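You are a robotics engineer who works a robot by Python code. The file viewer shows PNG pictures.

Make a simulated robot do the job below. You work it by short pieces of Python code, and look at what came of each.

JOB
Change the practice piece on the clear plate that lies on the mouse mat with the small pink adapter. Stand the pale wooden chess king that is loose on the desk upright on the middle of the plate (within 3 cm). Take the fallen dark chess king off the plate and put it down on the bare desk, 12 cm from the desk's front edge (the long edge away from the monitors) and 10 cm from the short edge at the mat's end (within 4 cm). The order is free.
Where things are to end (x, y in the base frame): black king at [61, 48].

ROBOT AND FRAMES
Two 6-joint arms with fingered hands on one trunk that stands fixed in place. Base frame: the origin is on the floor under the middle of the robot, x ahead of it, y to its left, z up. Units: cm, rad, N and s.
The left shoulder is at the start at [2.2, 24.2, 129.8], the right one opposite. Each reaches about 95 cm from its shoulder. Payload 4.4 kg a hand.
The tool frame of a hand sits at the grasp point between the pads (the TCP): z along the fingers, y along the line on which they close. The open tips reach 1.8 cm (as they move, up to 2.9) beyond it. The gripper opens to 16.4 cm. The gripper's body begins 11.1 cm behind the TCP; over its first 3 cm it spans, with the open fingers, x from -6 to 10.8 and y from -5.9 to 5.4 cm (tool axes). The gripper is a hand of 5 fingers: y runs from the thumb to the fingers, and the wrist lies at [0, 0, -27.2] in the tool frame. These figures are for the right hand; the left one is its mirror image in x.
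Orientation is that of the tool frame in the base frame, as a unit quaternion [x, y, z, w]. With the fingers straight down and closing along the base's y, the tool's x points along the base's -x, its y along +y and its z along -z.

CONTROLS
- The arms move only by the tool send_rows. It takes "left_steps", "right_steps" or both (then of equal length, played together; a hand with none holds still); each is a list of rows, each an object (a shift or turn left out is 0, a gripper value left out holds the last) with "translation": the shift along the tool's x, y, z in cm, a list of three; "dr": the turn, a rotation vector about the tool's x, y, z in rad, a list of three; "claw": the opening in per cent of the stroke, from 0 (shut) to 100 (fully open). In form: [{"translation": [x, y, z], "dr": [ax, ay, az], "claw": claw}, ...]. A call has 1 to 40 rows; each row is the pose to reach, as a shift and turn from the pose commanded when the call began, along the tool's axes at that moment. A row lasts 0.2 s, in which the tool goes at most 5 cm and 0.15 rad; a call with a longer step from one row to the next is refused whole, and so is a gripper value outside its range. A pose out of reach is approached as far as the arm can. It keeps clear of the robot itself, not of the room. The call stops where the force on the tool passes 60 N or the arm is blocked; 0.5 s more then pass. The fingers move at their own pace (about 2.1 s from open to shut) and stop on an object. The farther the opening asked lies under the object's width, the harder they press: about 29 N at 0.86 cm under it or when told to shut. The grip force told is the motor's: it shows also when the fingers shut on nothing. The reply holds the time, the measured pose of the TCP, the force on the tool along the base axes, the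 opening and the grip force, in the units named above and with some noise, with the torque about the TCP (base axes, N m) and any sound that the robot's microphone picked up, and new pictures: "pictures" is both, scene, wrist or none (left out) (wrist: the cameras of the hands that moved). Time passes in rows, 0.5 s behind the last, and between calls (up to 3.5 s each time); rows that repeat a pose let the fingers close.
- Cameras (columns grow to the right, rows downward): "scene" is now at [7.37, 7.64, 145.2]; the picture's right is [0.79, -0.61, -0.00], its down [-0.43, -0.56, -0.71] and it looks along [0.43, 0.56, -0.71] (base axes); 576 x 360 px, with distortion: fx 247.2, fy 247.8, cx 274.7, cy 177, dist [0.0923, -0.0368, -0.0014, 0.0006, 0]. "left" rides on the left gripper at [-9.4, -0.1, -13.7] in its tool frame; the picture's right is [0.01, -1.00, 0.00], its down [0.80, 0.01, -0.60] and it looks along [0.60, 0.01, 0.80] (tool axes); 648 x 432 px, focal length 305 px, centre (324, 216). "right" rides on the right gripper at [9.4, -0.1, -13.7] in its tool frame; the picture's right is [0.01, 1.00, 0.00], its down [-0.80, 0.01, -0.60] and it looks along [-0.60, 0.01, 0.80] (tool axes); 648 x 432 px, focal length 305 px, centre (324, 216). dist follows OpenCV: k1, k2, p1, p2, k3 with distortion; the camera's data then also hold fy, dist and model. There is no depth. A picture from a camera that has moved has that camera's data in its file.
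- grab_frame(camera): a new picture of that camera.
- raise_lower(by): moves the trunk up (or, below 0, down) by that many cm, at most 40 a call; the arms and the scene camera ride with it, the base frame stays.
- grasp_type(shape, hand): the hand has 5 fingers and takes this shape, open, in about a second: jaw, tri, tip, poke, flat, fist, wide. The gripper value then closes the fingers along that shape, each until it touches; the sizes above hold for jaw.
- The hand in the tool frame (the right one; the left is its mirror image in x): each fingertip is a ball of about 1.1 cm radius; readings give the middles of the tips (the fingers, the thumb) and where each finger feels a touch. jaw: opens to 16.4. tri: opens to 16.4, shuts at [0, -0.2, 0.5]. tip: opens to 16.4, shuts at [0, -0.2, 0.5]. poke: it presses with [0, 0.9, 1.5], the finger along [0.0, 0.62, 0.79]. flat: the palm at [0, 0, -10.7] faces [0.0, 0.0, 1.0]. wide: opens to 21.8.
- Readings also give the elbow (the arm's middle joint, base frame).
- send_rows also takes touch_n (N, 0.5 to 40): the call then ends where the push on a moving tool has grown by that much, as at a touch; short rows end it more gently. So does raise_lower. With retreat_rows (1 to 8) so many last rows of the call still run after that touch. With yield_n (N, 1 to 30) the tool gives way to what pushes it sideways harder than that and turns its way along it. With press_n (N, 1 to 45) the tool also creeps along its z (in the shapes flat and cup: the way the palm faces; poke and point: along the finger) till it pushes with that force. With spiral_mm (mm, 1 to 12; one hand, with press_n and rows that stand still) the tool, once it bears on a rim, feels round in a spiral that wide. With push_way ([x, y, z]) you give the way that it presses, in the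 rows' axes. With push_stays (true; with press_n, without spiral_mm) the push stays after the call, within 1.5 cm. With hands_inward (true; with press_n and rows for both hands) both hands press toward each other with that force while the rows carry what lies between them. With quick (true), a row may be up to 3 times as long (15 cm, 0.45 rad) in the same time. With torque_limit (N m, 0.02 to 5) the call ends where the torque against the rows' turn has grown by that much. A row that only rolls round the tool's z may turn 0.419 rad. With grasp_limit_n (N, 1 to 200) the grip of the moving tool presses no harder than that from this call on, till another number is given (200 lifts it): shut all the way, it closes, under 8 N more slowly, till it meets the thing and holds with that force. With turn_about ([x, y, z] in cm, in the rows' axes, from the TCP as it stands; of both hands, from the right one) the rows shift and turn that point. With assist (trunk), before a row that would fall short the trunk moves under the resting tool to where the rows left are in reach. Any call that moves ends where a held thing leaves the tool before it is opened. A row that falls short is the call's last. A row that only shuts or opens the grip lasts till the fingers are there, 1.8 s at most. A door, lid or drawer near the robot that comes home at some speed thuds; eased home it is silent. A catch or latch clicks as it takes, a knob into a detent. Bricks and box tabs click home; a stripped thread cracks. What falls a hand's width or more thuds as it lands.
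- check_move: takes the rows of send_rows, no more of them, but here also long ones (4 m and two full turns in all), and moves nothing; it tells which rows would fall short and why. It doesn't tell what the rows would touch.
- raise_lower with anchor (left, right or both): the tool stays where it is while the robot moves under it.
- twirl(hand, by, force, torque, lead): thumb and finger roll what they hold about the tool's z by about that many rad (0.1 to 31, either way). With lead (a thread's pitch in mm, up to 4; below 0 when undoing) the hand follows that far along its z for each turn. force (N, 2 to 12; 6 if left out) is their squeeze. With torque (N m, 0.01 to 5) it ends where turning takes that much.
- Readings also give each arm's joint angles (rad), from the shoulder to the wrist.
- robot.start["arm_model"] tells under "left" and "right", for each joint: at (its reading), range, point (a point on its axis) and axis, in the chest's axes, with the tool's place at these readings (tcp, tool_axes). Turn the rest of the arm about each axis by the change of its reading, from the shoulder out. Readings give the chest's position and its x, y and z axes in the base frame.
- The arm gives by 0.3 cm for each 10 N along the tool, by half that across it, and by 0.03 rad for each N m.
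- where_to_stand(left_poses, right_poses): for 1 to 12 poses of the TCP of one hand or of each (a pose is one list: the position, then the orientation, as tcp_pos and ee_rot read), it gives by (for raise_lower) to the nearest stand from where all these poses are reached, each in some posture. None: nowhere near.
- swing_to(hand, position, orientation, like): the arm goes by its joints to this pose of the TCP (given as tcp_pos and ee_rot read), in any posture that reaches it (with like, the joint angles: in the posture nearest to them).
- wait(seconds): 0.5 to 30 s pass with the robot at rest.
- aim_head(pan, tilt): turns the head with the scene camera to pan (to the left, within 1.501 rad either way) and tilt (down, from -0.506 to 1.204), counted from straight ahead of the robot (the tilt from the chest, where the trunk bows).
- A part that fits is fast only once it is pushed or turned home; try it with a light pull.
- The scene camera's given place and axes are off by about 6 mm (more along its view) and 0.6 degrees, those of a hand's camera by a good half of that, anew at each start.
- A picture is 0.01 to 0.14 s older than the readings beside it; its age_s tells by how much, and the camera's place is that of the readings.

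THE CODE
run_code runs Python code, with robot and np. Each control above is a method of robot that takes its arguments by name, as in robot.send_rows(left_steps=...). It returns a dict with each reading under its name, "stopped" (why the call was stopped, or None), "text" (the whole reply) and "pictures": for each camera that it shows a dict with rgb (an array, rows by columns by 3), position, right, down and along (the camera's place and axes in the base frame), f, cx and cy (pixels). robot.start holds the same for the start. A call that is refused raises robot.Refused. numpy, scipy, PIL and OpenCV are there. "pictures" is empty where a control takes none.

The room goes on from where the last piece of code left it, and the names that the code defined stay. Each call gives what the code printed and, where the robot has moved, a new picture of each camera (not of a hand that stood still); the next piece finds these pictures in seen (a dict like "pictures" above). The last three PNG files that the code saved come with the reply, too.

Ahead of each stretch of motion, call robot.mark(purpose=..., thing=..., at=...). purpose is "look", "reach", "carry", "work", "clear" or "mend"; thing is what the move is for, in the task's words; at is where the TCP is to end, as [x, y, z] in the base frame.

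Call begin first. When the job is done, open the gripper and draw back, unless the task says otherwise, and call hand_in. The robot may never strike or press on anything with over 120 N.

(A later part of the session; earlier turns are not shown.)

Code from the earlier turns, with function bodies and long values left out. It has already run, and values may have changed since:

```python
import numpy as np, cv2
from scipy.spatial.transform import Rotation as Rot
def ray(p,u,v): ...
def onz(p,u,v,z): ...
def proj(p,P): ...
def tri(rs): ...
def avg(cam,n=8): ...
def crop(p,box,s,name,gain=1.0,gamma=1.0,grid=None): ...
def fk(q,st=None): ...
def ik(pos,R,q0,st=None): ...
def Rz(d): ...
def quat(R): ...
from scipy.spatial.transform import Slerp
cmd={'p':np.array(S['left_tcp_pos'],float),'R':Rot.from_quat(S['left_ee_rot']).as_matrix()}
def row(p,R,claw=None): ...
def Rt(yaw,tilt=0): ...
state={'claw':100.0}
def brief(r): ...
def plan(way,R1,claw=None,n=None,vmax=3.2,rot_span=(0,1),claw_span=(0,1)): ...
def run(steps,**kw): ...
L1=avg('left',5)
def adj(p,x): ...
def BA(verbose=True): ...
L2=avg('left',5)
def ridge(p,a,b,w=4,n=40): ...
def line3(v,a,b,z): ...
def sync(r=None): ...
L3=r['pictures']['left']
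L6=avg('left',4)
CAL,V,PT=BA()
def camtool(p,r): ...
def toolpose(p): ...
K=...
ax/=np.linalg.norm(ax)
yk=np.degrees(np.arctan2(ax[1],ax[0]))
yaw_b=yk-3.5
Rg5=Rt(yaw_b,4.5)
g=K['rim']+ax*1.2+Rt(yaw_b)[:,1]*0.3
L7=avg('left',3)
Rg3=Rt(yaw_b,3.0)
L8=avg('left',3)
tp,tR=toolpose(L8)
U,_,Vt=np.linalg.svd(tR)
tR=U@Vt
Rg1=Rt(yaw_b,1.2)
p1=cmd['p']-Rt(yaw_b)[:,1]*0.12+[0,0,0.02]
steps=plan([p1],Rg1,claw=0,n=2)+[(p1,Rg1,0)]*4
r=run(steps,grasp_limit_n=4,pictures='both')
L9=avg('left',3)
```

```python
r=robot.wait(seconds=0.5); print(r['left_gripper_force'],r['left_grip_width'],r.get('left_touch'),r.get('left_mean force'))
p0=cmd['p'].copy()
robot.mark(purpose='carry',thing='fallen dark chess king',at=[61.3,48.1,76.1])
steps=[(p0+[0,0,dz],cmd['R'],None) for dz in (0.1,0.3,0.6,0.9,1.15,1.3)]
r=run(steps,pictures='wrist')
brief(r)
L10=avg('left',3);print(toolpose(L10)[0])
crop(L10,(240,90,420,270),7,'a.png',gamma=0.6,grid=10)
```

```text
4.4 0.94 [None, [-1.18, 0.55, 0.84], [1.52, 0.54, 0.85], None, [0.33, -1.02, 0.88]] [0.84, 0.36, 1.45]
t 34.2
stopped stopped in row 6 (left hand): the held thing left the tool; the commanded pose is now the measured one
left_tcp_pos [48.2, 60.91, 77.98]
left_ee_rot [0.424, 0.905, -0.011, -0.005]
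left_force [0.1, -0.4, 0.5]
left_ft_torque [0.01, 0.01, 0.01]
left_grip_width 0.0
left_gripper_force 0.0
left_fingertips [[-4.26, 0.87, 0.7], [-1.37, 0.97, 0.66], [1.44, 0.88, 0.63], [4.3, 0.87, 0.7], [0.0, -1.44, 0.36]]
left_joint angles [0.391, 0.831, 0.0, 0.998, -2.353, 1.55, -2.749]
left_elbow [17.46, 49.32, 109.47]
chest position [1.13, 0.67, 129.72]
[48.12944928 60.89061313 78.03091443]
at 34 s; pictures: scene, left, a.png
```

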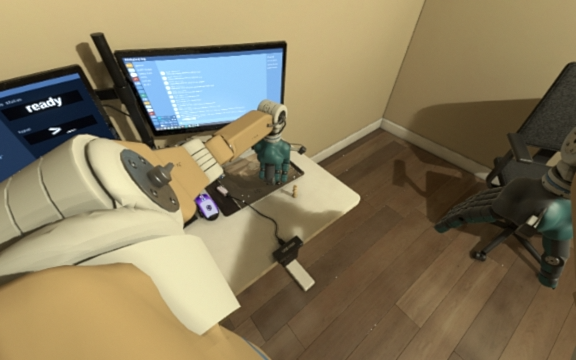

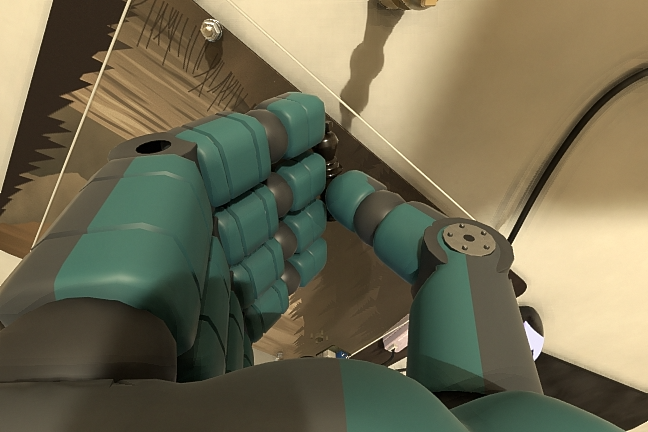

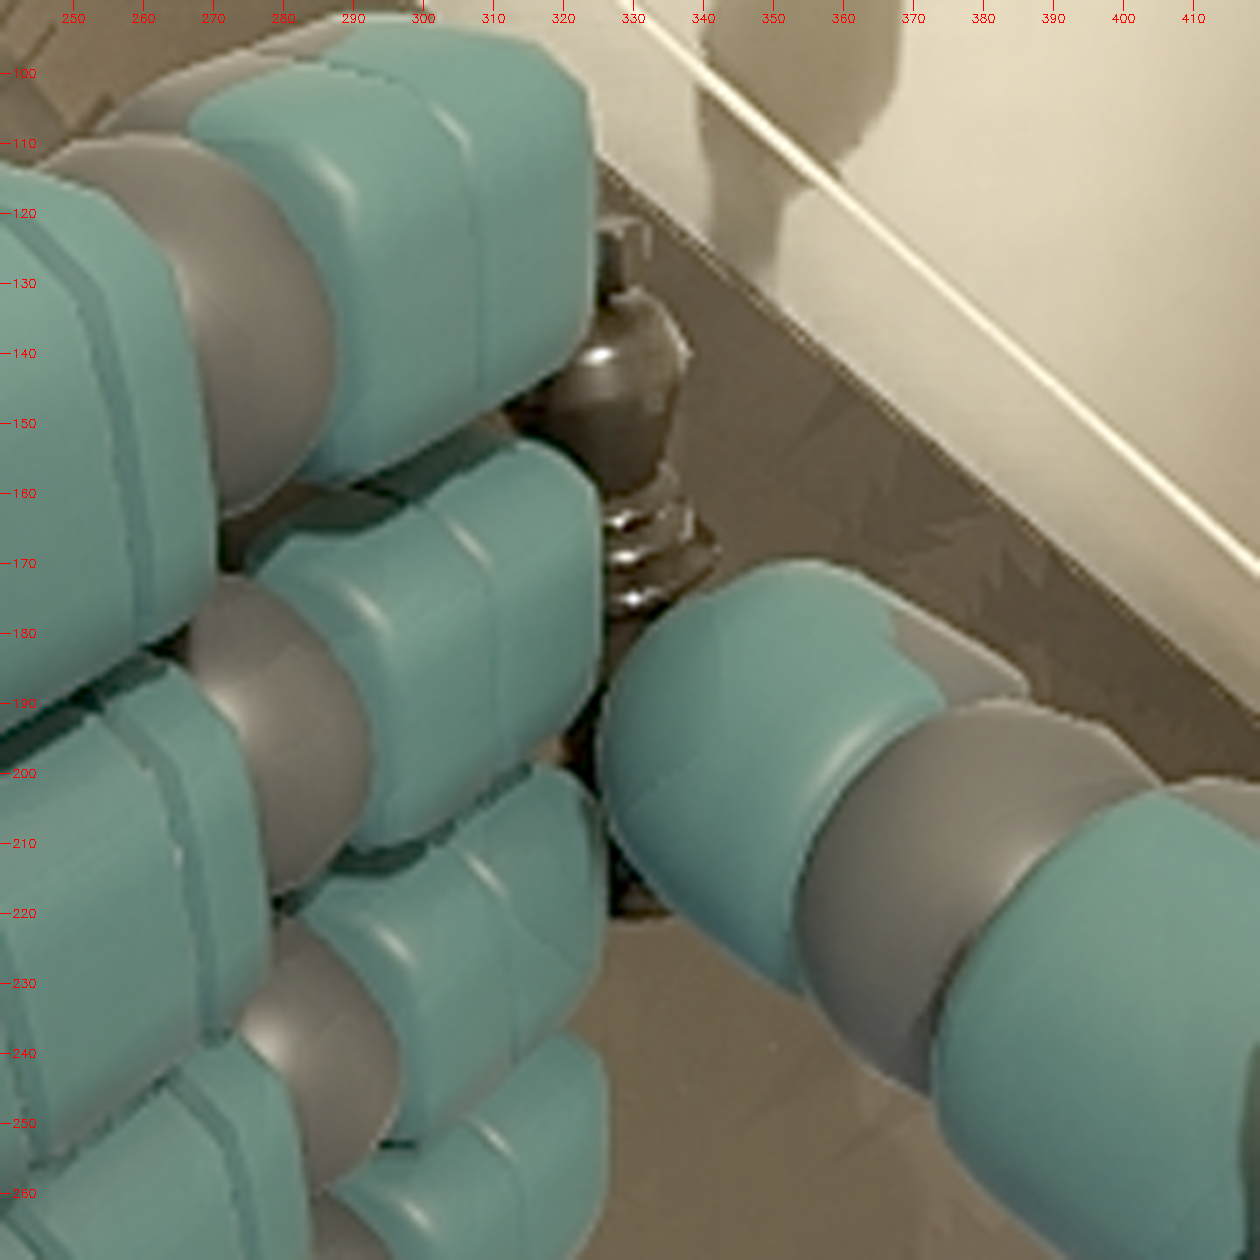

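```python
ZP=75.15
for nm,p,pts in [('L9',L9,[('rim',(330,214),.97),('collar',(326.5,171.7),.855),('head',(324.8,142),.78)]),('L10',L10,[('collar',(327.5,168.3),.855),('head',(323.5,140),.78)])]:
    tp,tR=toolpose(p)
    for n,uv,h in pts:
        P=onz(p,*uv,ZP+h);print(nm,n,P.round(2),(tR.T@(P-tp)).round(2))
def edge(p,a,b,z=ZP,w=5):
    Q=ridge(p,a,b,w=w);P=np.array([onz(p,*q,z) for q in Q]);return np.polyfit(P[:,0]-45,P[:,1],1)
print(edge(L10,(335,95),(415,168)),edge(L9,(330,93),(415,171)),edge(L3,(320,92),(450,197)),edge(L1,(340,62),(418,141)),edge(L2,(345,102),(418,164)))
# pale king from the views so far
crop(L3,(360,0,460,50),12,'a.png',gamma=1.0,grid=10)
crop(L2,(345,0,445,50),12,'b.png',gamma=1.0,grid=10)
for z in (73.7,78.5,80): print(z,onz(L2,391,3,z).round(2))
print(onz(V['sc1'],293.7,195.3,73.7))
```

```text
L9 rim [46.96 61.81 76.12] [ 1.43 -0.3   1.1 ]
L9 collar [48.88 59.77 76.01] [-1.37 -0.11  1.21]
L9 head [50.02 58.52 75.93] [-3.05 -0.03  1.28]
L10 collar [48.69 59.88 76.01] [-1.14 -0.17  2.03]
L10 head [49.92 58.71 75.93] [-2.82  0.04  2.1 ]
[-2.55035605e-02  5.68275059e+01] [-2.62197833e-02  5.68418318e+01] [-2.45453261e-02  5.67164765e+01] [-2.57378009e-02  5.66952359e+01] [-2.52525673e-02  5.67479587e+01]
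73.7 [51.16 51.14 73.7 ]
78.5 [51.61 51.25 78.5 ]
80 [51.75 51.29 80.  ]
[51.4403234  51.66946537 73.7       ]
at 34 s; pictures: a.png, b.png
```

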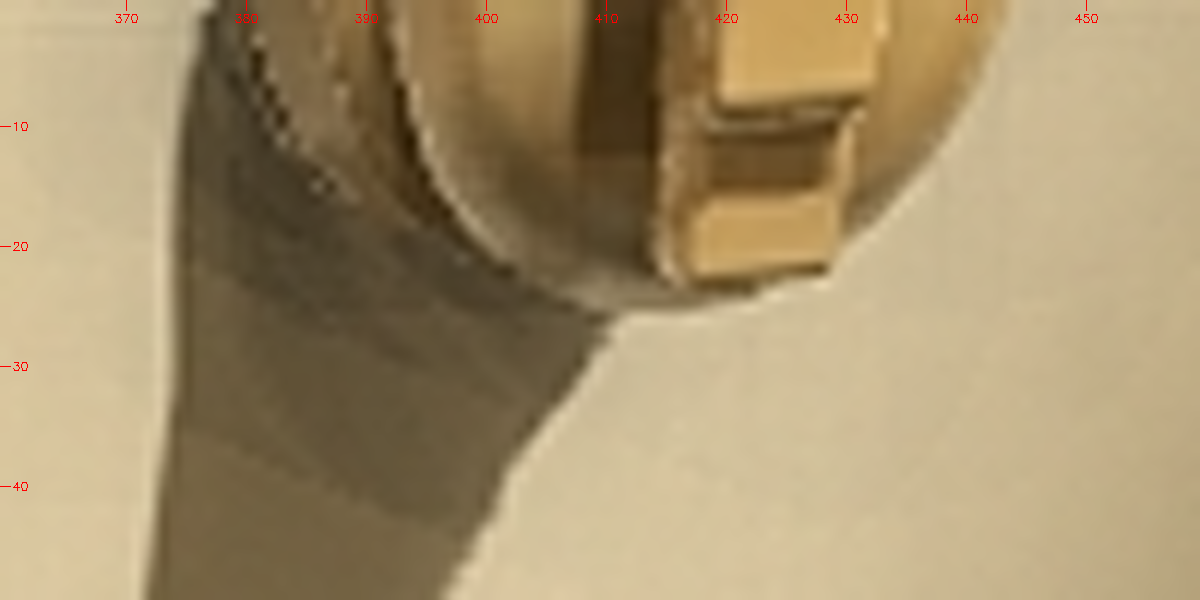

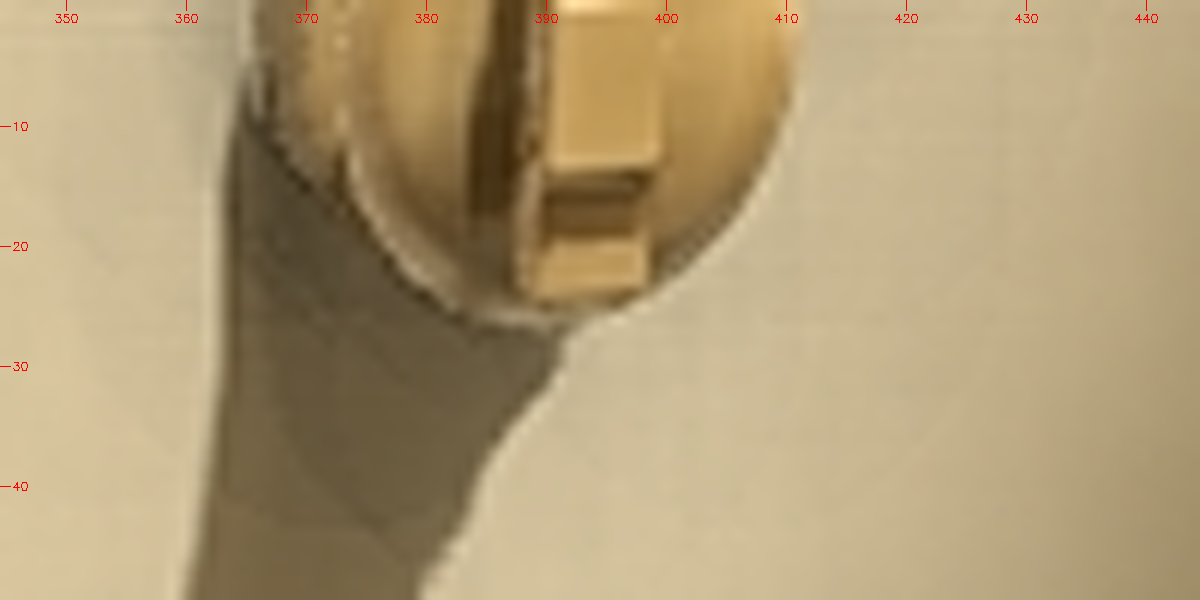

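```python
tp,tR=toolpose(L10);U,_,Vt=np.linalg.svd(tR);tR=U@Vt
cmd['p']=tp.copy();cmd['R']=Rg1
p0=cmd['p'].copy()
p1=p0+Rg1[:,0]*0.1+Rg1[:,1]*0.05; p1[2]=77.27
robot.mark(purpose='mend',thing='fallen dark chess king',at=[float(x) for x in p1])
steps=[(p0,Rg1,18)]+[(p,R,18) for p,R,c in plan([p1],Rg1,n=3)]+[(p1,Rg1,12),(p1,Rg1,6.5),(p1,Rg1,6.5)]
r=run(steps,grasp_limit_n=8,pictures='wrist')
brief(r);print(r.get('left_mean force'))
L11=avg('left',3);print(toolpose(L11)[0])
crop(L11,(240,90,420,270),7,'a.png',gamma=0.6,grid=10)
```

```text
t 38.3
stopped None
left_tcp_pos [48.09, 61.1, 77.3]
left_ee_rot [0.424, 0.905, -0.01, -0.004]
left_force [0.2, 0.6, -0.3]
left_ft_torque [0.01, -0.04, 0.02]
left_grip_width 0.93
left_gripper_force 0.1
left_fingertips [[-4.33, 1.72, 0.7], [-1.39, 1.73, 0.66], [1.41, 1.68, 0.69], [4.28, 1.67, 0.63], [0.0, -1.99, 0.35]]
left_joint angles [0.396, 0.822, 0.0, 0.972, -2.361, 1.531, -2.763]
left_elbow [17.32, 48.93, 109.0]
chest position [1.12, 0.66, 129.72]
[-0.09, -0.12, -0.12]
[48.04648622 61.0347171  77.30183673]
at 39 s; pictures: scene, left, a.png
```

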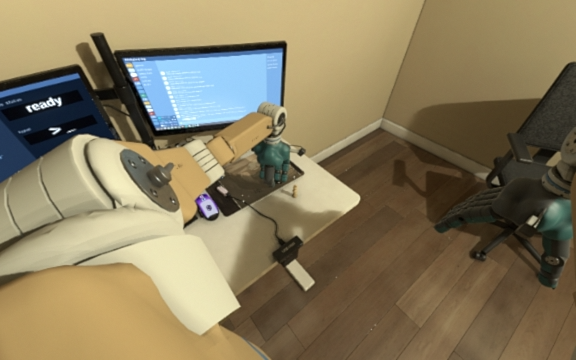

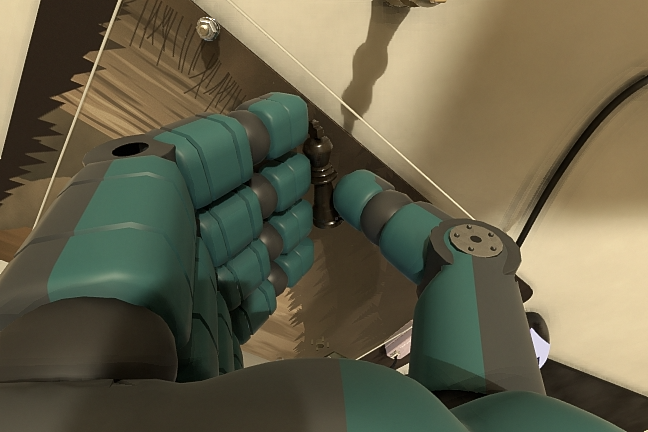

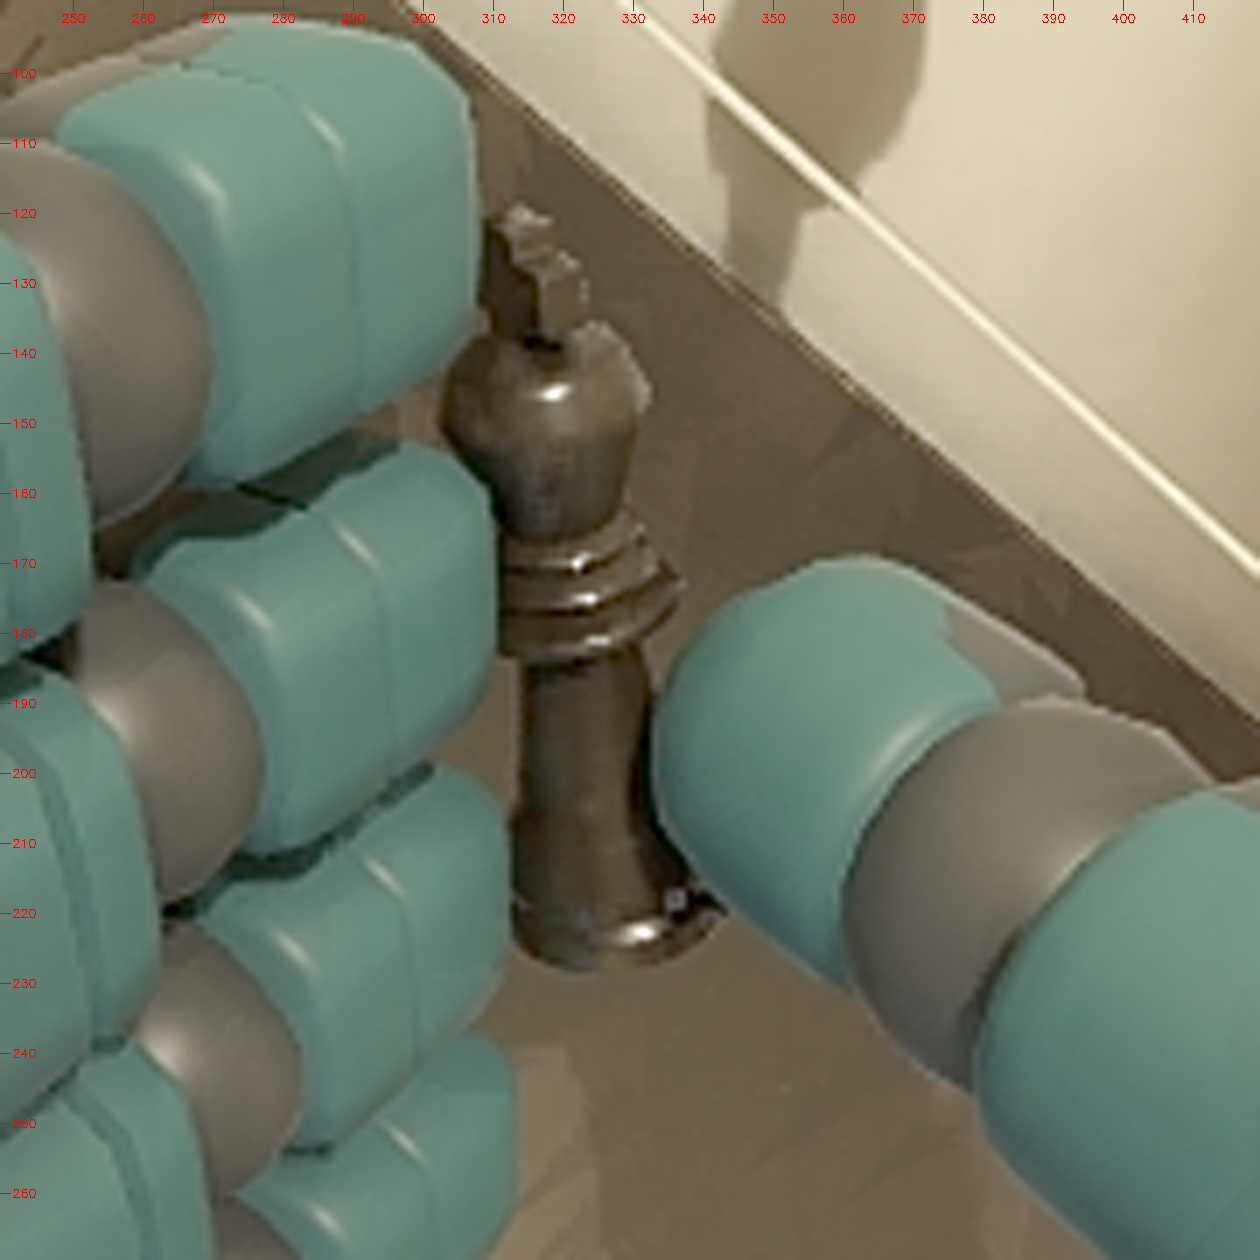

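```python
p0=cmd['p'].copy()
ss=np.linspace(0,1,400)
yw=yaw_b+(-5-yaw_b)*np.clip((ss-0.3)/0.7,0,1)**1.3
d=np.stack([np.sin(np.radians(yw)),-np.cos(np.radians(yw))],1)
path=np.cumsum(d,0)/400; path*= (57.8-p0[1])/path[-1,1]
print(p0[:2]+path[-1])
n=14;s=(1-np.cos(np.pi*np.arange(1,n+1)/n))/2
steps=[]
for si in s:
    i=min(399,int(si*399));steps.append((np.r_[p0[:2]+path[i],77.25],Rt(yw[i],1.2),None))
print(np.diff([yw[min(399,int(si*399))] for si in s]).round(1))
robot.mark(purpose='mend',thing='fallen dark chess king',at=[float(x) for x in steps[-1][0]])
print(robot.check_move(left_steps=[row(*x) for x in steps])['text'])
r=run(steps,touch_n=4,pictures='wrist')
brief(r)
L12=avg('left',2);L12=avg('left',3);print(toolpose(L12)[0])
crop(L12,(240,90,420,270),7,'a.png',gamma=0.6,grid=10)
```

```text
[45.7243452 57.8      ]
[0.  0.  0.  0.  3.1 5.7 6.8 7.4 6.9 6.3 4.9 2.9 1.3]
every row is in reach
left fingertips at the last pose, as now bent (base frame): [[50.1, 59.1, 76.6], [47.2, 59.4, 76.6], [44.4, 59.6, 76.6], [41.5, 59.9, 76.6], [45.5, 55.8, 77.0]]
t 41.7
stopped None
left_tcp_pos [45.58, 57.75, 77.34]
left_ee_rot [0.045, 0.999, -0.011, -0.001]
left_force [0.7, 0.3, 0.8]
left_ft_torque [0.0, 0.03, -0.01]
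left_grip_width 1.08
left_gripper_force 0.1
left_fingertips [[-4.3, 1.61, 0.74], [-1.4, 1.59, 0.72], [1.4, 1.61, 0.72], [4.34, 1.6, 0.69], [-0.1, -1.95, 0.31]]
left_joint angles [0.255, 0.831, 0.0, 1.215, -2.313, 1.56, -1.847]
left_elbow [13.54, 49.72, 107.62]
chest position [1.07, 0.65, 129.72]
[45.54589139 57.67404971 77.30879677]
at 42 s; pictures: scene, left, a.png
```

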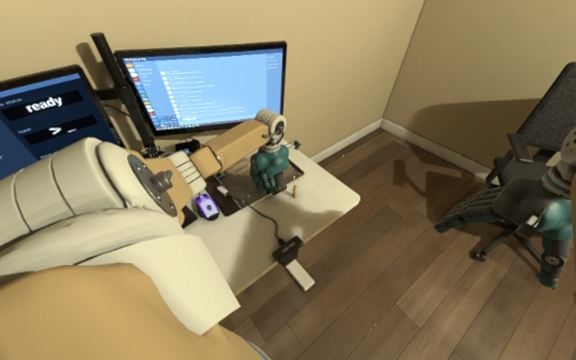

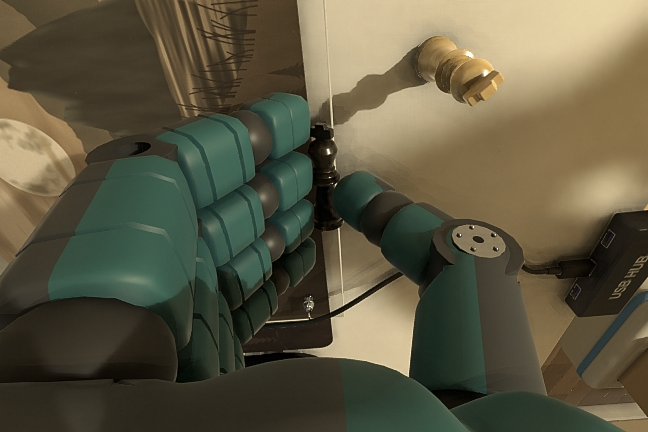

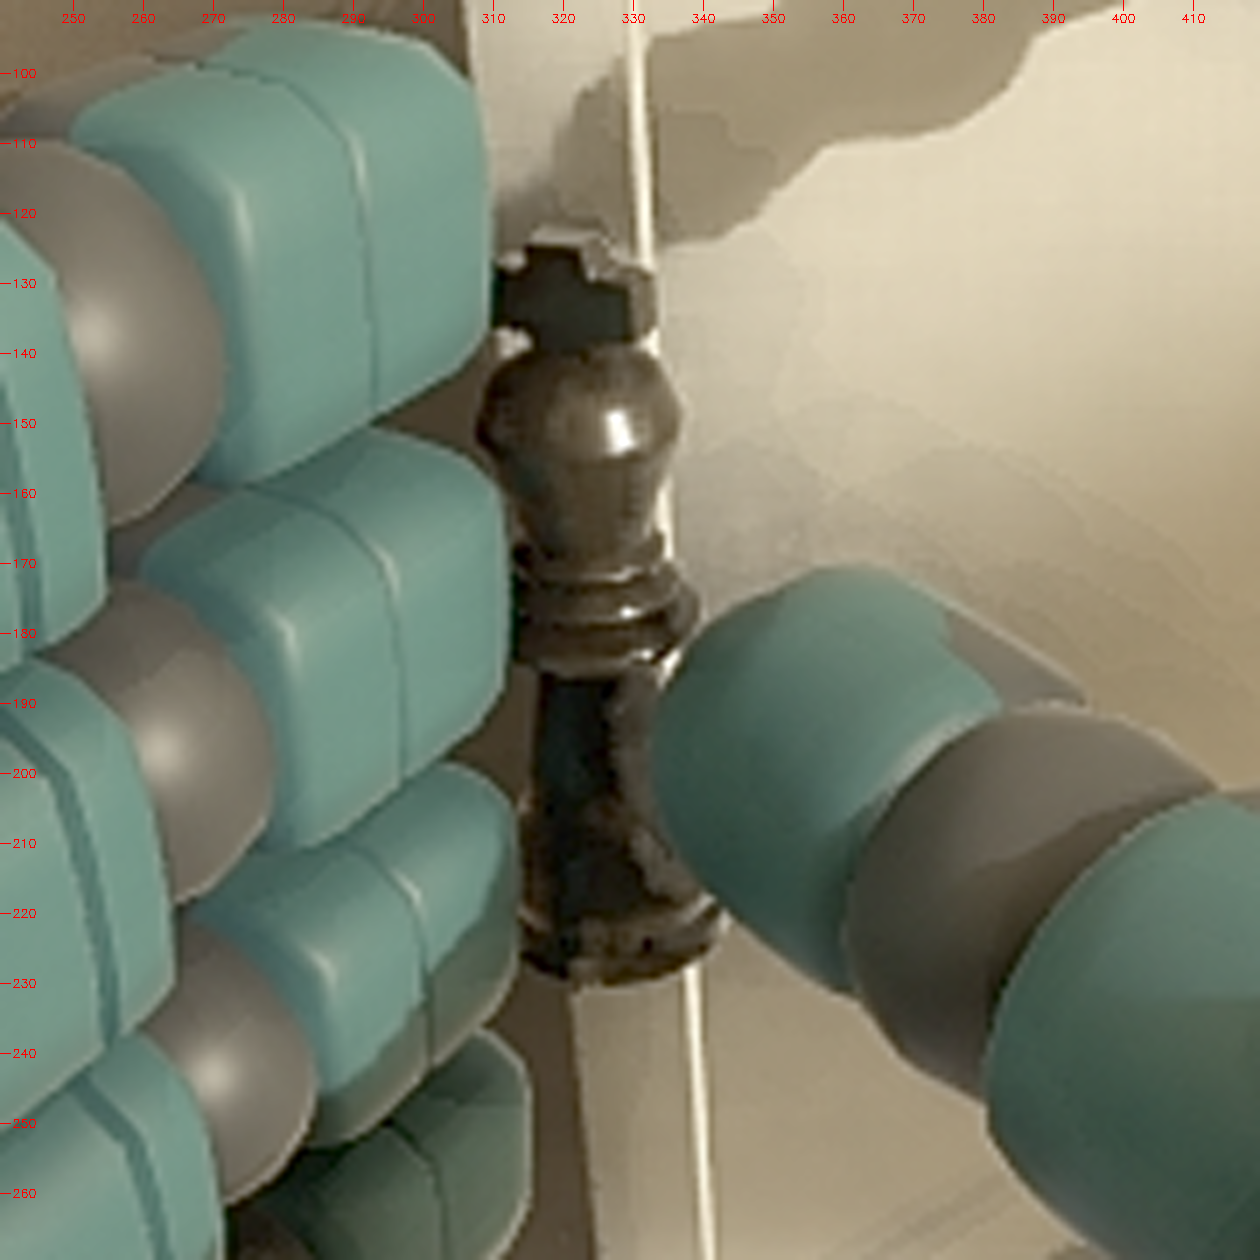

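```python
tp,tR=toolpose(L12)
e1=edge(L12,(330,60),(331.5,118),w=4);e2=edge(L12,(339,232),(343,300),w=4);print(e1,e2)
for n,uv,h in [('rim',(328.5,219),.97),('collar',(324.5,176.5),.855),('head',(322.3,150),.78)]:
    P=onz(L12,*uv,ZP+h);print(n,P.round(2),(tR.T@(P-tp)).round(2),'inside',(P[1]-np.polyval(e1,P[0]-45)).round(2),(P[1]-np.polyval(e2,P[0]-45)).round(2))
crop(L12,(400,20,520,120),10,'a.png',gamma=1.0,grid=10)
def about(pt,R1,shift=(0,0,0),n=6,claw=None):
    c=cmd['p']+cmd['R']@np.array(pt);sl=Slerp([0,1],Rot.from_matrix([cmd['R'],R1]));out=[]
    for s in (1-np.cos(np.pi*np.arange(1,n+1)/n))/2:
        R=sl(s).as_matrix();out.append((c+np.array(shift)*s-R@np.array(pt),R,claw))
    return out
st=about((0,1.7,0.72),Rt(-5,-18.5),shift=(0,-0.1,-0.08),n=8,claw=9)
print(robot.check_move(left_steps=[row(*x) for x in st])['text'])
print(st[-1][0],cmd['p'],tp)
print(ik(st[-1][0]+[-.6,-.5,.8],st[-1][1],state['r']['left_joint angles']))
```

```text
[-3.13923185e-02  5.70102894e+01] [-2.31692040e-02  5.70016773e+01]
rim [43.65 57.61 76.12] [ 1.88 -0.21  1.2 ] inside 0.55 0.57
collar [46.55 57.56 76.01] [-1.01  0.    1.3 ] inside 0.6 0.59
head [48.11 57.52 75.93] [-2.56  0.1   1.37] inside 0.6 0.59
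every row is in reach
left fingertips at the last pose, as now bent (base frame): [[50.1, 58.9, 76.5], [47.2, 59.2, 76.5], [44.4, 59.4, 76.5], [41.5, 59.7, 76.5], [45.5, 55.8, 75.7]]
[45.71074359 57.54453291 76.55793091] [45.7243452 57.8       77.25     ] [45.54589139 57.67404971 77.30879677]
(array([ 0.19060296,  0.66958317,  0.        ,  1.44447142, -2.79800717,
        1.60519281, -1.69739181]), np.float64(2.7844541961488158e-14))
at 42 s; pictures: scene, a.png
```

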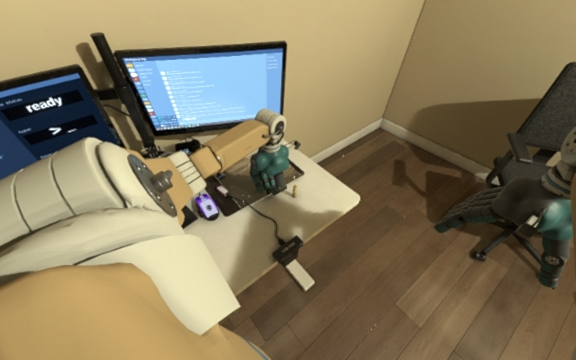

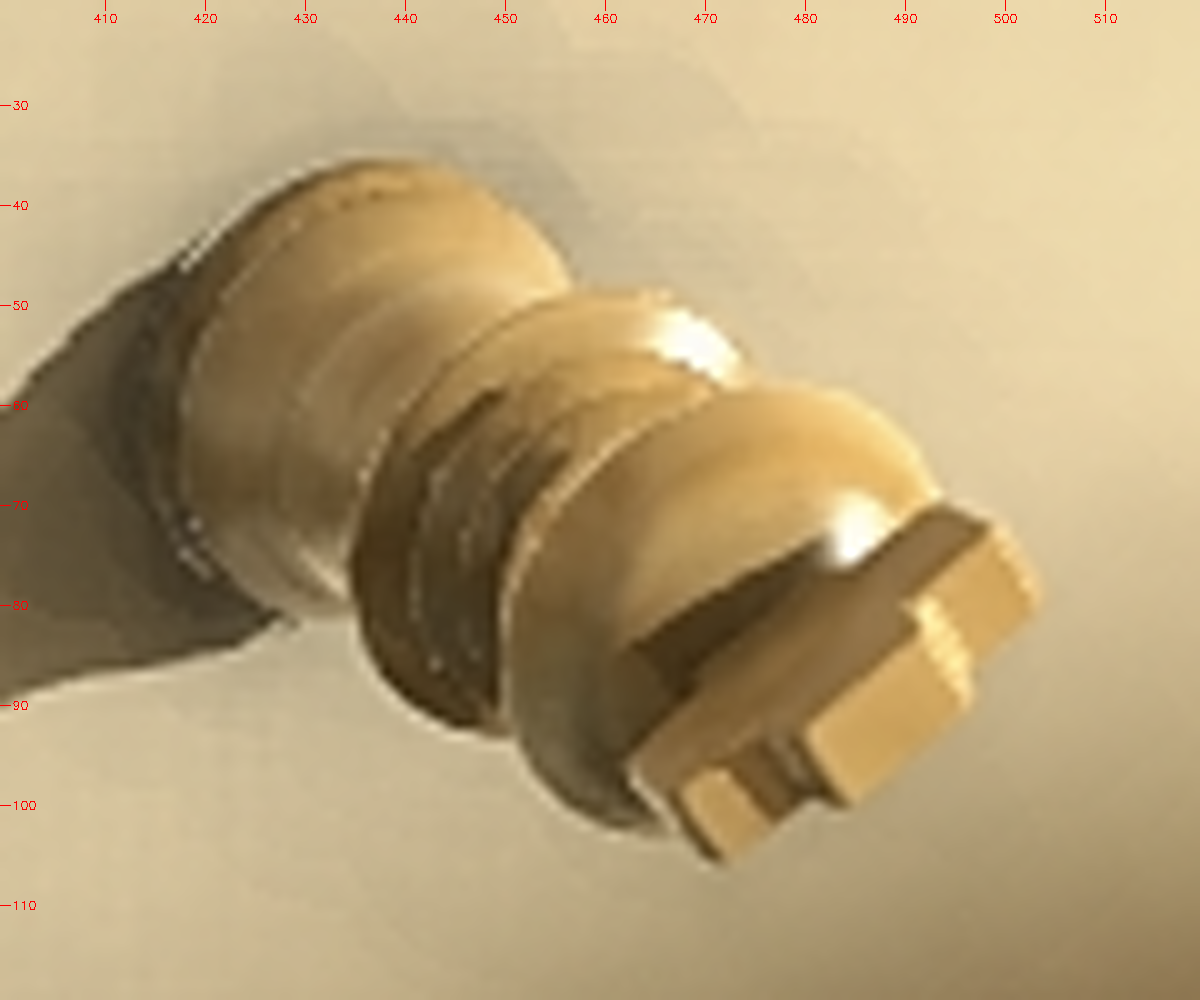

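```python
robot.mark(purpose='mend',thing='fallen dark chess king',at=[float(x) for x in st[-1][0]])
r=run(st,touch_n=3,pictures='wrist')
brief(r)
L13=avg('left',2);L13=avg('left',3);tp,tR=toolpose(L13);print(tp,Rot.from_matrix(cmd['R'].T@tR).as_rotvec())
print([(tp+tR@np.array(x)).round(2) for x in r['left_fingertips']])
crop(L13,(240,90,420,270),7,'a.png',gamma=0.6,grid=10)
```

```text
t 43.7
stopped None
left_tcp_pos [45.51, 57.59, 76.51]
left_ee_rot [0.046, 0.986, 0.16, 0.006]
left_force [-0.5, -0.8, -0.4]
left_ft_torque [0.02, -0.01, 0.0]
left_grip_width 1.47
left_gripper_force 0.1
left_fingertips [[-4.33, 1.9, 0.7], [-1.44, 1.89, 0.66], [1.4, 1.92, 0.65], [4.32, 1.91, 0.67], [-0.04, -2.1, 0.3]]
left_joint angles [0.187, 0.675, 0.0, 1.443, -2.793, 1.595, -1.702]
left_elbow [11.58, 45.98, 103.16]
chest position [1.08, 0.44, 129.55]
>> left_touch: [-, -, -, -, [-0.45, -1.76, 1.75]]
[45.62938799 57.49618025 76.67409856] [0.00185485 0.00388355 0.00621018]
[array([50.13, 59.11, 76.58]), array([47.25, 59.36, 76.64]), array([44.42, 59.64, 76.67]), array([41.51, 59.91, 76.67]), array([45.49, 55.6 , 75.73])]
at 44 s; pictures: scene, left, a.png
```

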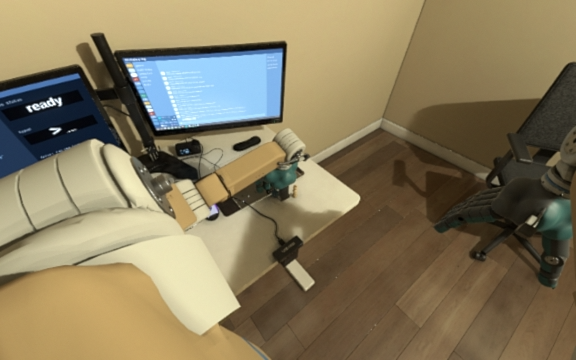

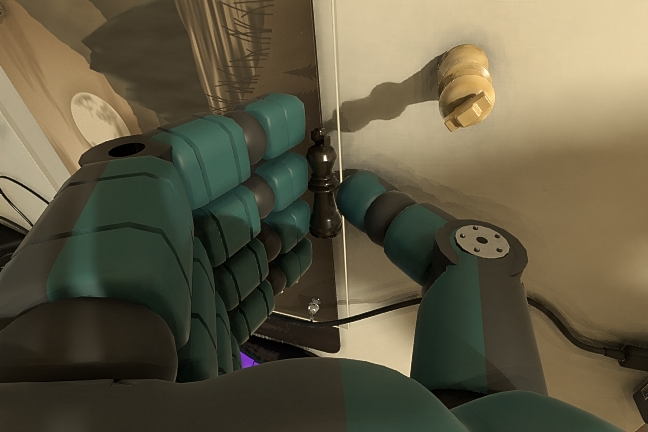

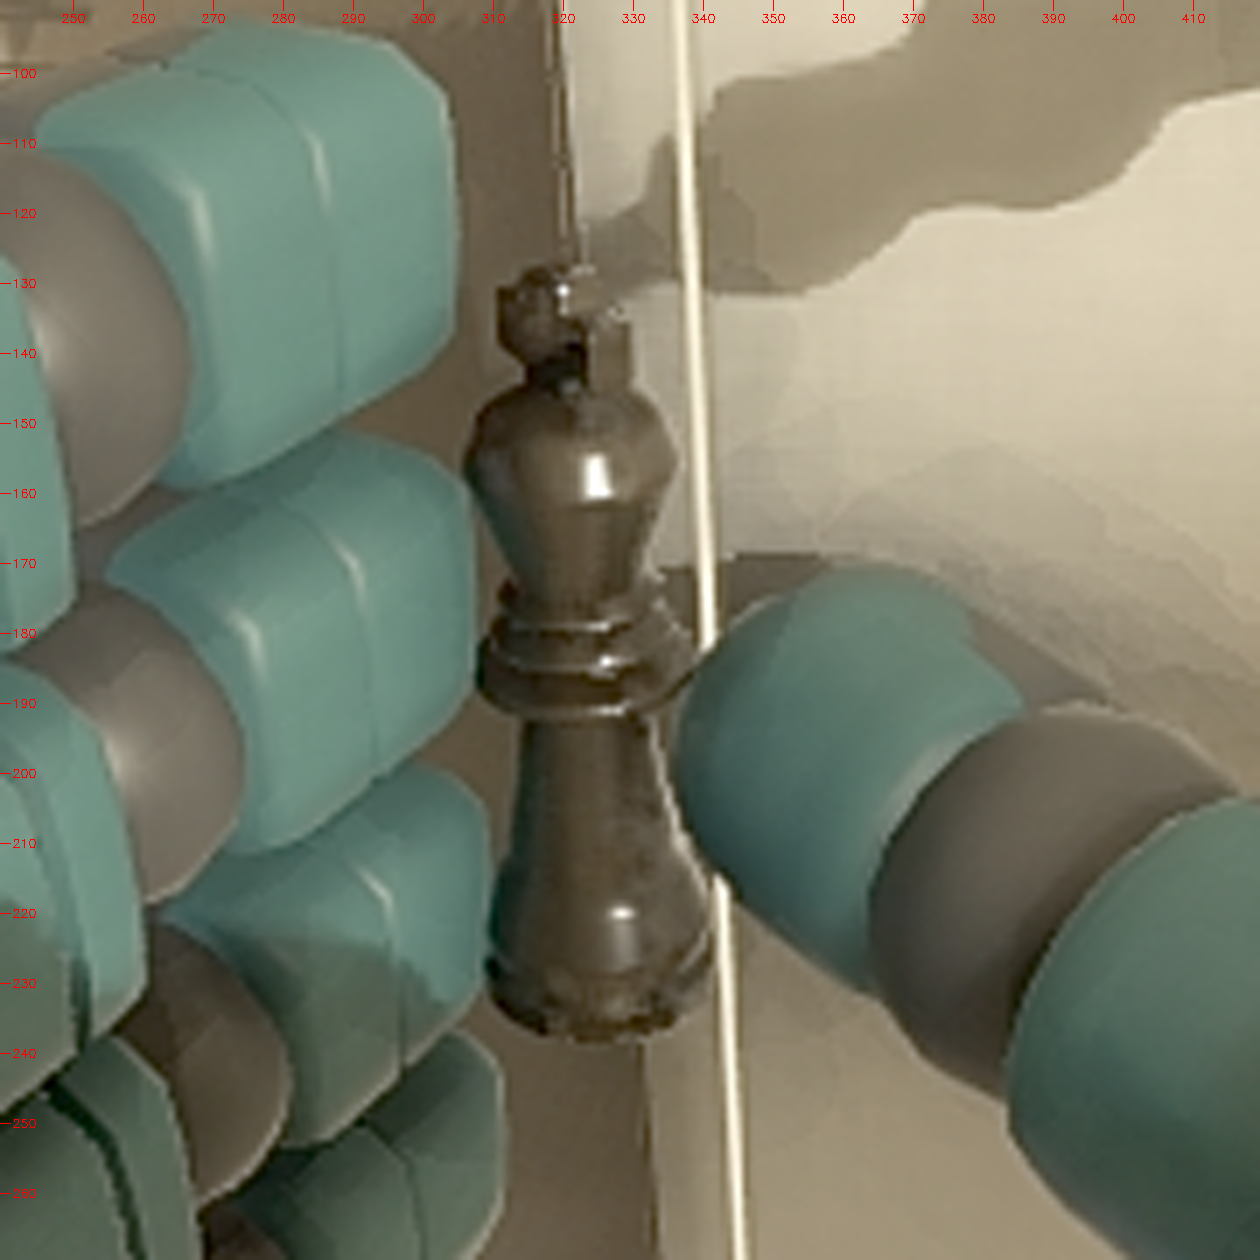

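```python
robot.mark(purpose='mend',thing='fallen dark chess king',at=[float(x) for x in cmd['p']])
r=run([(cmd['p'],cmd['R'],0)]*3,grasp_limit_n=8,pictures='wrist')
brief(r);print(r.get('left_mean force'))
L14=avg('left',3)
crop(L14,(240,90,420,270),7,'a.png',gamma=0.6,grid=10)
```

```text
t 44.6
stopped None
left_tcp_pos [45.5, 57.64, 76.64]
left_ee_rot [0.046, 0.986, 0.16, 0.006]
left_force [0.0, 0.1, 1.5]
left_ft_torque [-0.04, 0.01, 0.01]
left_grip_width 0.92
left_gripper_force 0.0
left_fingertips [[-4.3, 1.36, 0.6], [-1.42, 1.37, 0.75], [1.45, 1.45, 0.72], [4.3, 1.44, 0.67], [-0.07, -2.16, 0.4]]
left_joint angles [0.187, 0.675, 0.0, 1.443, -2.793, 1.597, -1.702]
left_elbow [11.61, 46.13, 103.37]
chest position [1.07, 0.43, 129.55]
>> left_touch: [-, [-1.47, 0.56, 0.7], [1.41, 0.48, 0.58], -, [-0.04, -1.35, 1.01]]
[0.08, 0.23, 1.29]
at 45 s; pictures: scene, left, a.png
```

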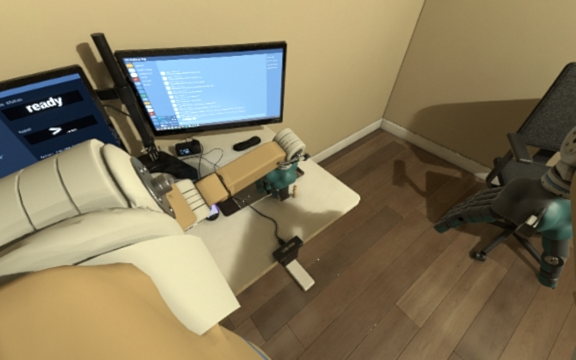

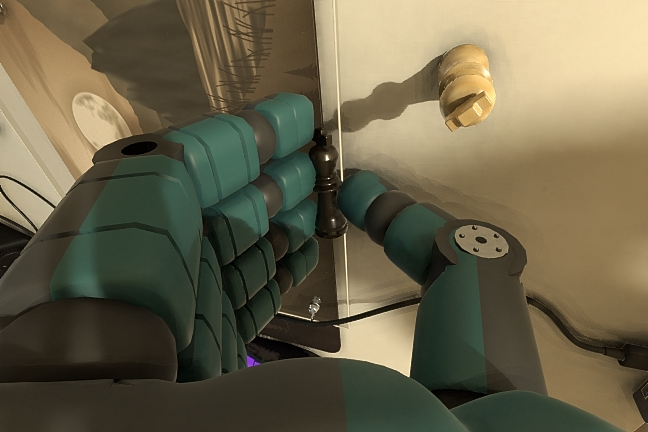

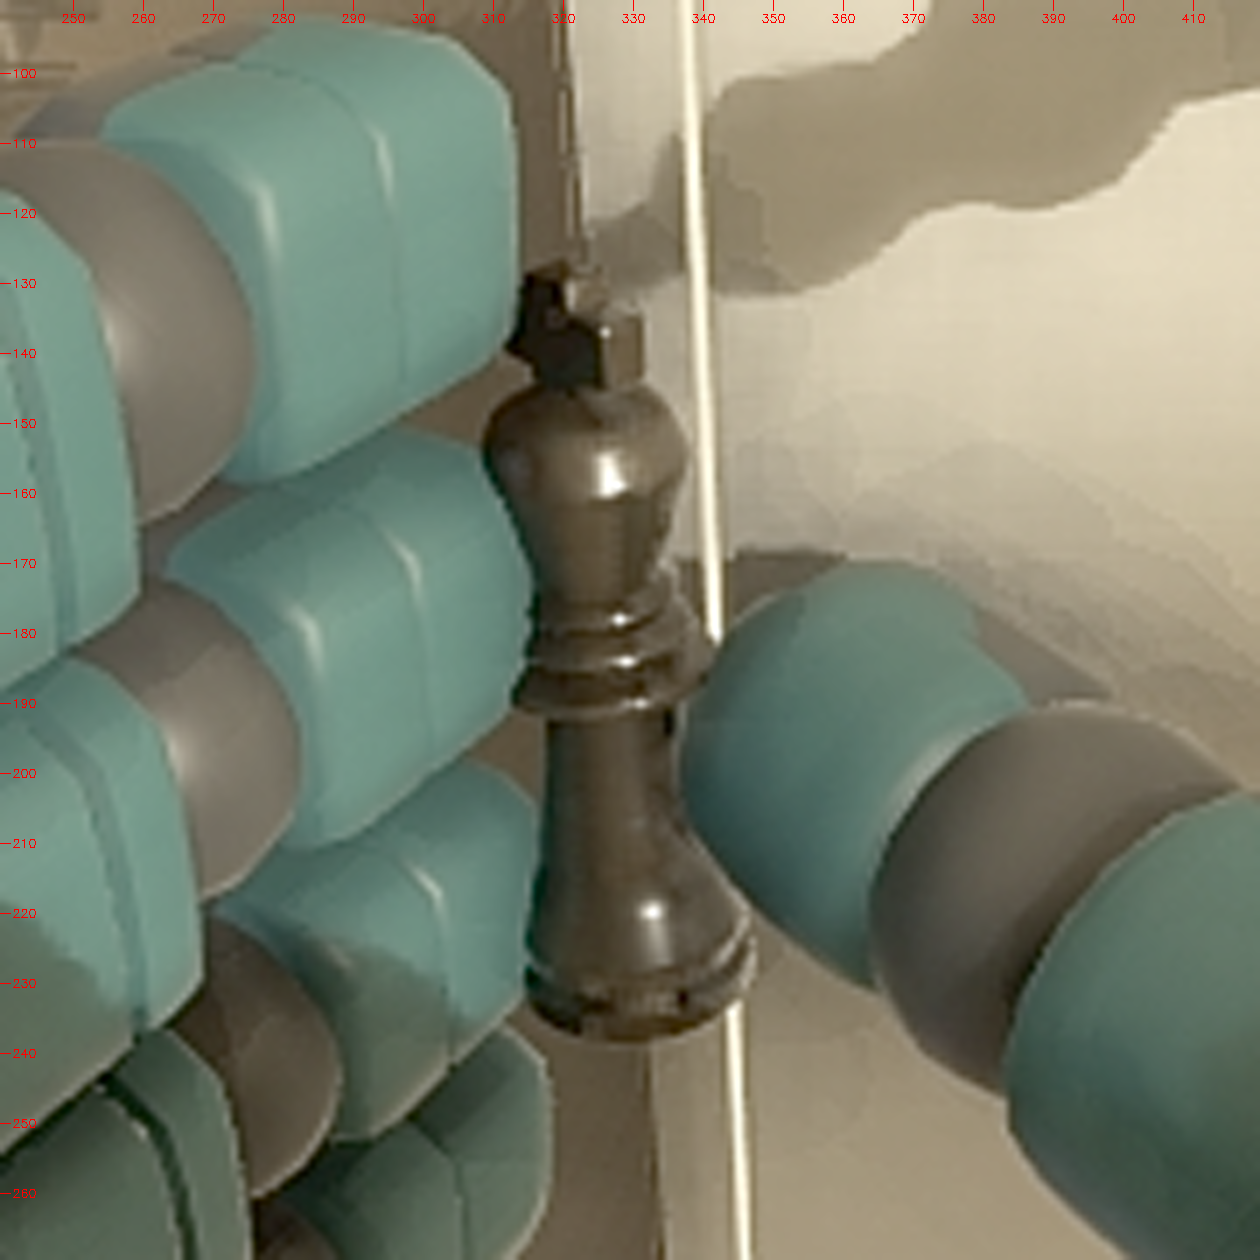

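```python
r=robot.wait(seconds=0.5); print(r['left_gripper_force'],r['left_grip_width'],r.get('left_touch'),r.get('left_mean force'))
p0=cmd['p'].copy()
robot.mark(purpose='carry',thing='fallen dark chess king',at=[61.2,48.1,76.3])
steps=[(p0+[0,0,dz],cmd['R'],None) for dz in (0.1,0.3,0.65,1.05,1.4,1.6)]
r=run(steps,pictures='wrist')
brief(r)
L15=avg('left',3);print(toolpose(L15)[0])
crop(L15,(240,90,420,270),7,'a.png',gamma=0.6,grid=10)
```

```text
6.8 0.96 [None, [-1.56, 0.51, 0.74], [1.5, 0.46, 0.63], None, [-0.1, -1.35, 1.04]] [-0.14, 0.61, 2.28]
t 46.7
stopped None
left_tcp_pos [45.59, 57.6, 78.33]
left_ee_rot [0.045, 0.986, 0.16, 0.006]
left_force [-0.4, 0.3, -0.3]
left_ft_torque [-0.01, 0.01, 0.01]
left_grip_width 0.82
left_gripper_force 7.9
left_fingertips [[-4.3, 1.36, 0.6], [-1.42, 1.37, 0.75], [1.45, 1.45, 0.72], [4.28, 1.28, 0.71], [0.04, -2.13, 0.31]]
left_joint angles [0.185, 0.698, 0.0, 1.482, -2.768, 1.632, -1.691]
left_elbow [11.26, 46.63, 103.5]
chest position [1.09, 0.44, 129.55]
>> left_touch: [-, [-1.57, 0.52, 0.67], [1.53, 0.4, 0.51], -, [0.14, -0.99, 0.56]]
[45.43784644 57.3660167  78.0560224 ]
at 47 s; pictures: scene, left, a.png
```

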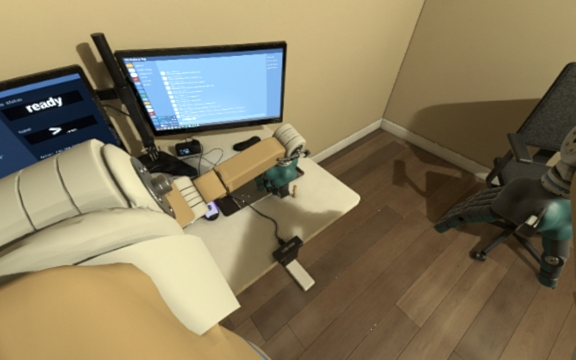

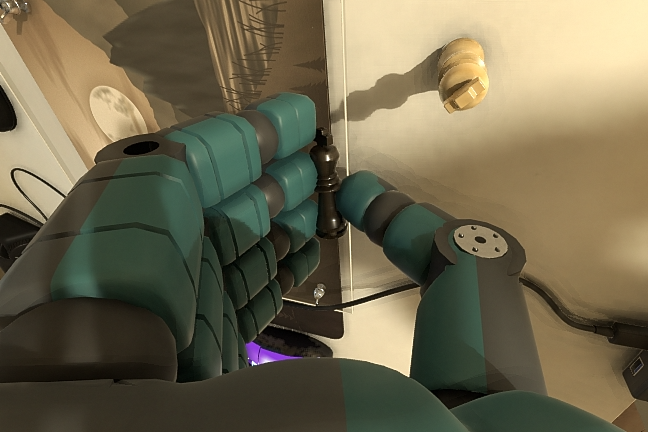

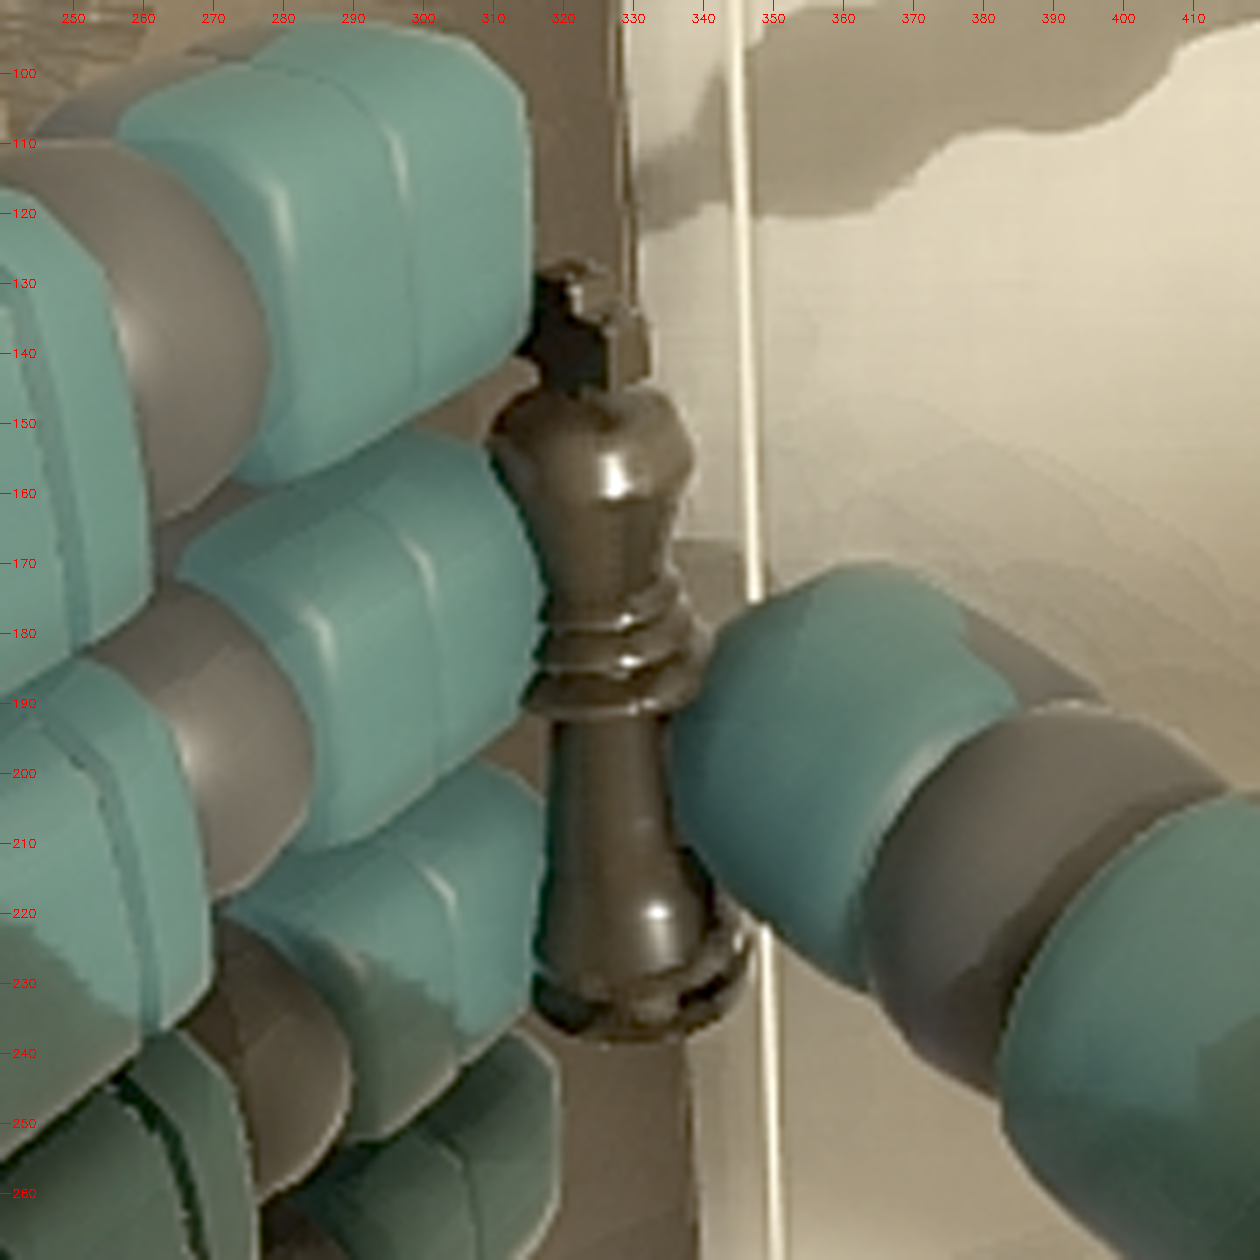

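```python
p0=cmd['p'].copy()
robot.mark(purpose='carry',thing='fallen dark chess king',at=[60.8,48.0,76.3])
way=[p0+[0.1,0,2.5],(47.2,57.0,84.0),(53,54.3,85.3),(59.3,49.5,83.0),(60.8,48.0,79.6),(60.8,48.0,77.3)]
steps=plan(way,Rt(-20,1),vmax=2.8,rot_span=(0.05,0.8))
print(len(steps))
r=run(steps,pictures='both')
brief(r)
L16=avg('left',2);L16=avg('left',3);print(toolpose(L16)[0]); sc16=avg('scene',6)
crop(L16,(0,0,648,432),2,'a.png',gamma=0.8,grid=40)
crop(sc16,(260,130,380,240),9,'b.png',gamma=0.8,grid=10)
```

```text
16
t 50.4
stopped None
left_tcp_pos [60.74, 48.02, 77.33]
left_ee_rot [0.176, 0.984, -0.011, -0.003]
left_force [0.5, 0.1, 0.0]
left_ft_torque [0.0, -0.02, 0.02]
left_grip_width 0.81
left_gripper_force 8.0
left_fingertips [[-4.31, 1.34, 0.67], [-1.37, 1.27, 0.64], [1.37, 1.29, 0.67], [4.28, 1.28, 0.71], [0.04, -2.13, 0.31]]
left_joint angles [0.747, 0.555, 0.0, 0.667, -2.639, 1.494, -2.157]
left_elbow [29.0, 39.6, 110.63]
chest position [1.45, 0.44, 129.74]
>> left_touch: [-, [-1.56, 0.54, 0.67], [1.48, 0.42, 0.5], -, [0.16, -1.05, 0.5]]
[60.72577296 48.04711986 77.41386026]
at 50 s; pictures: scene, left, a.png, b.png
```

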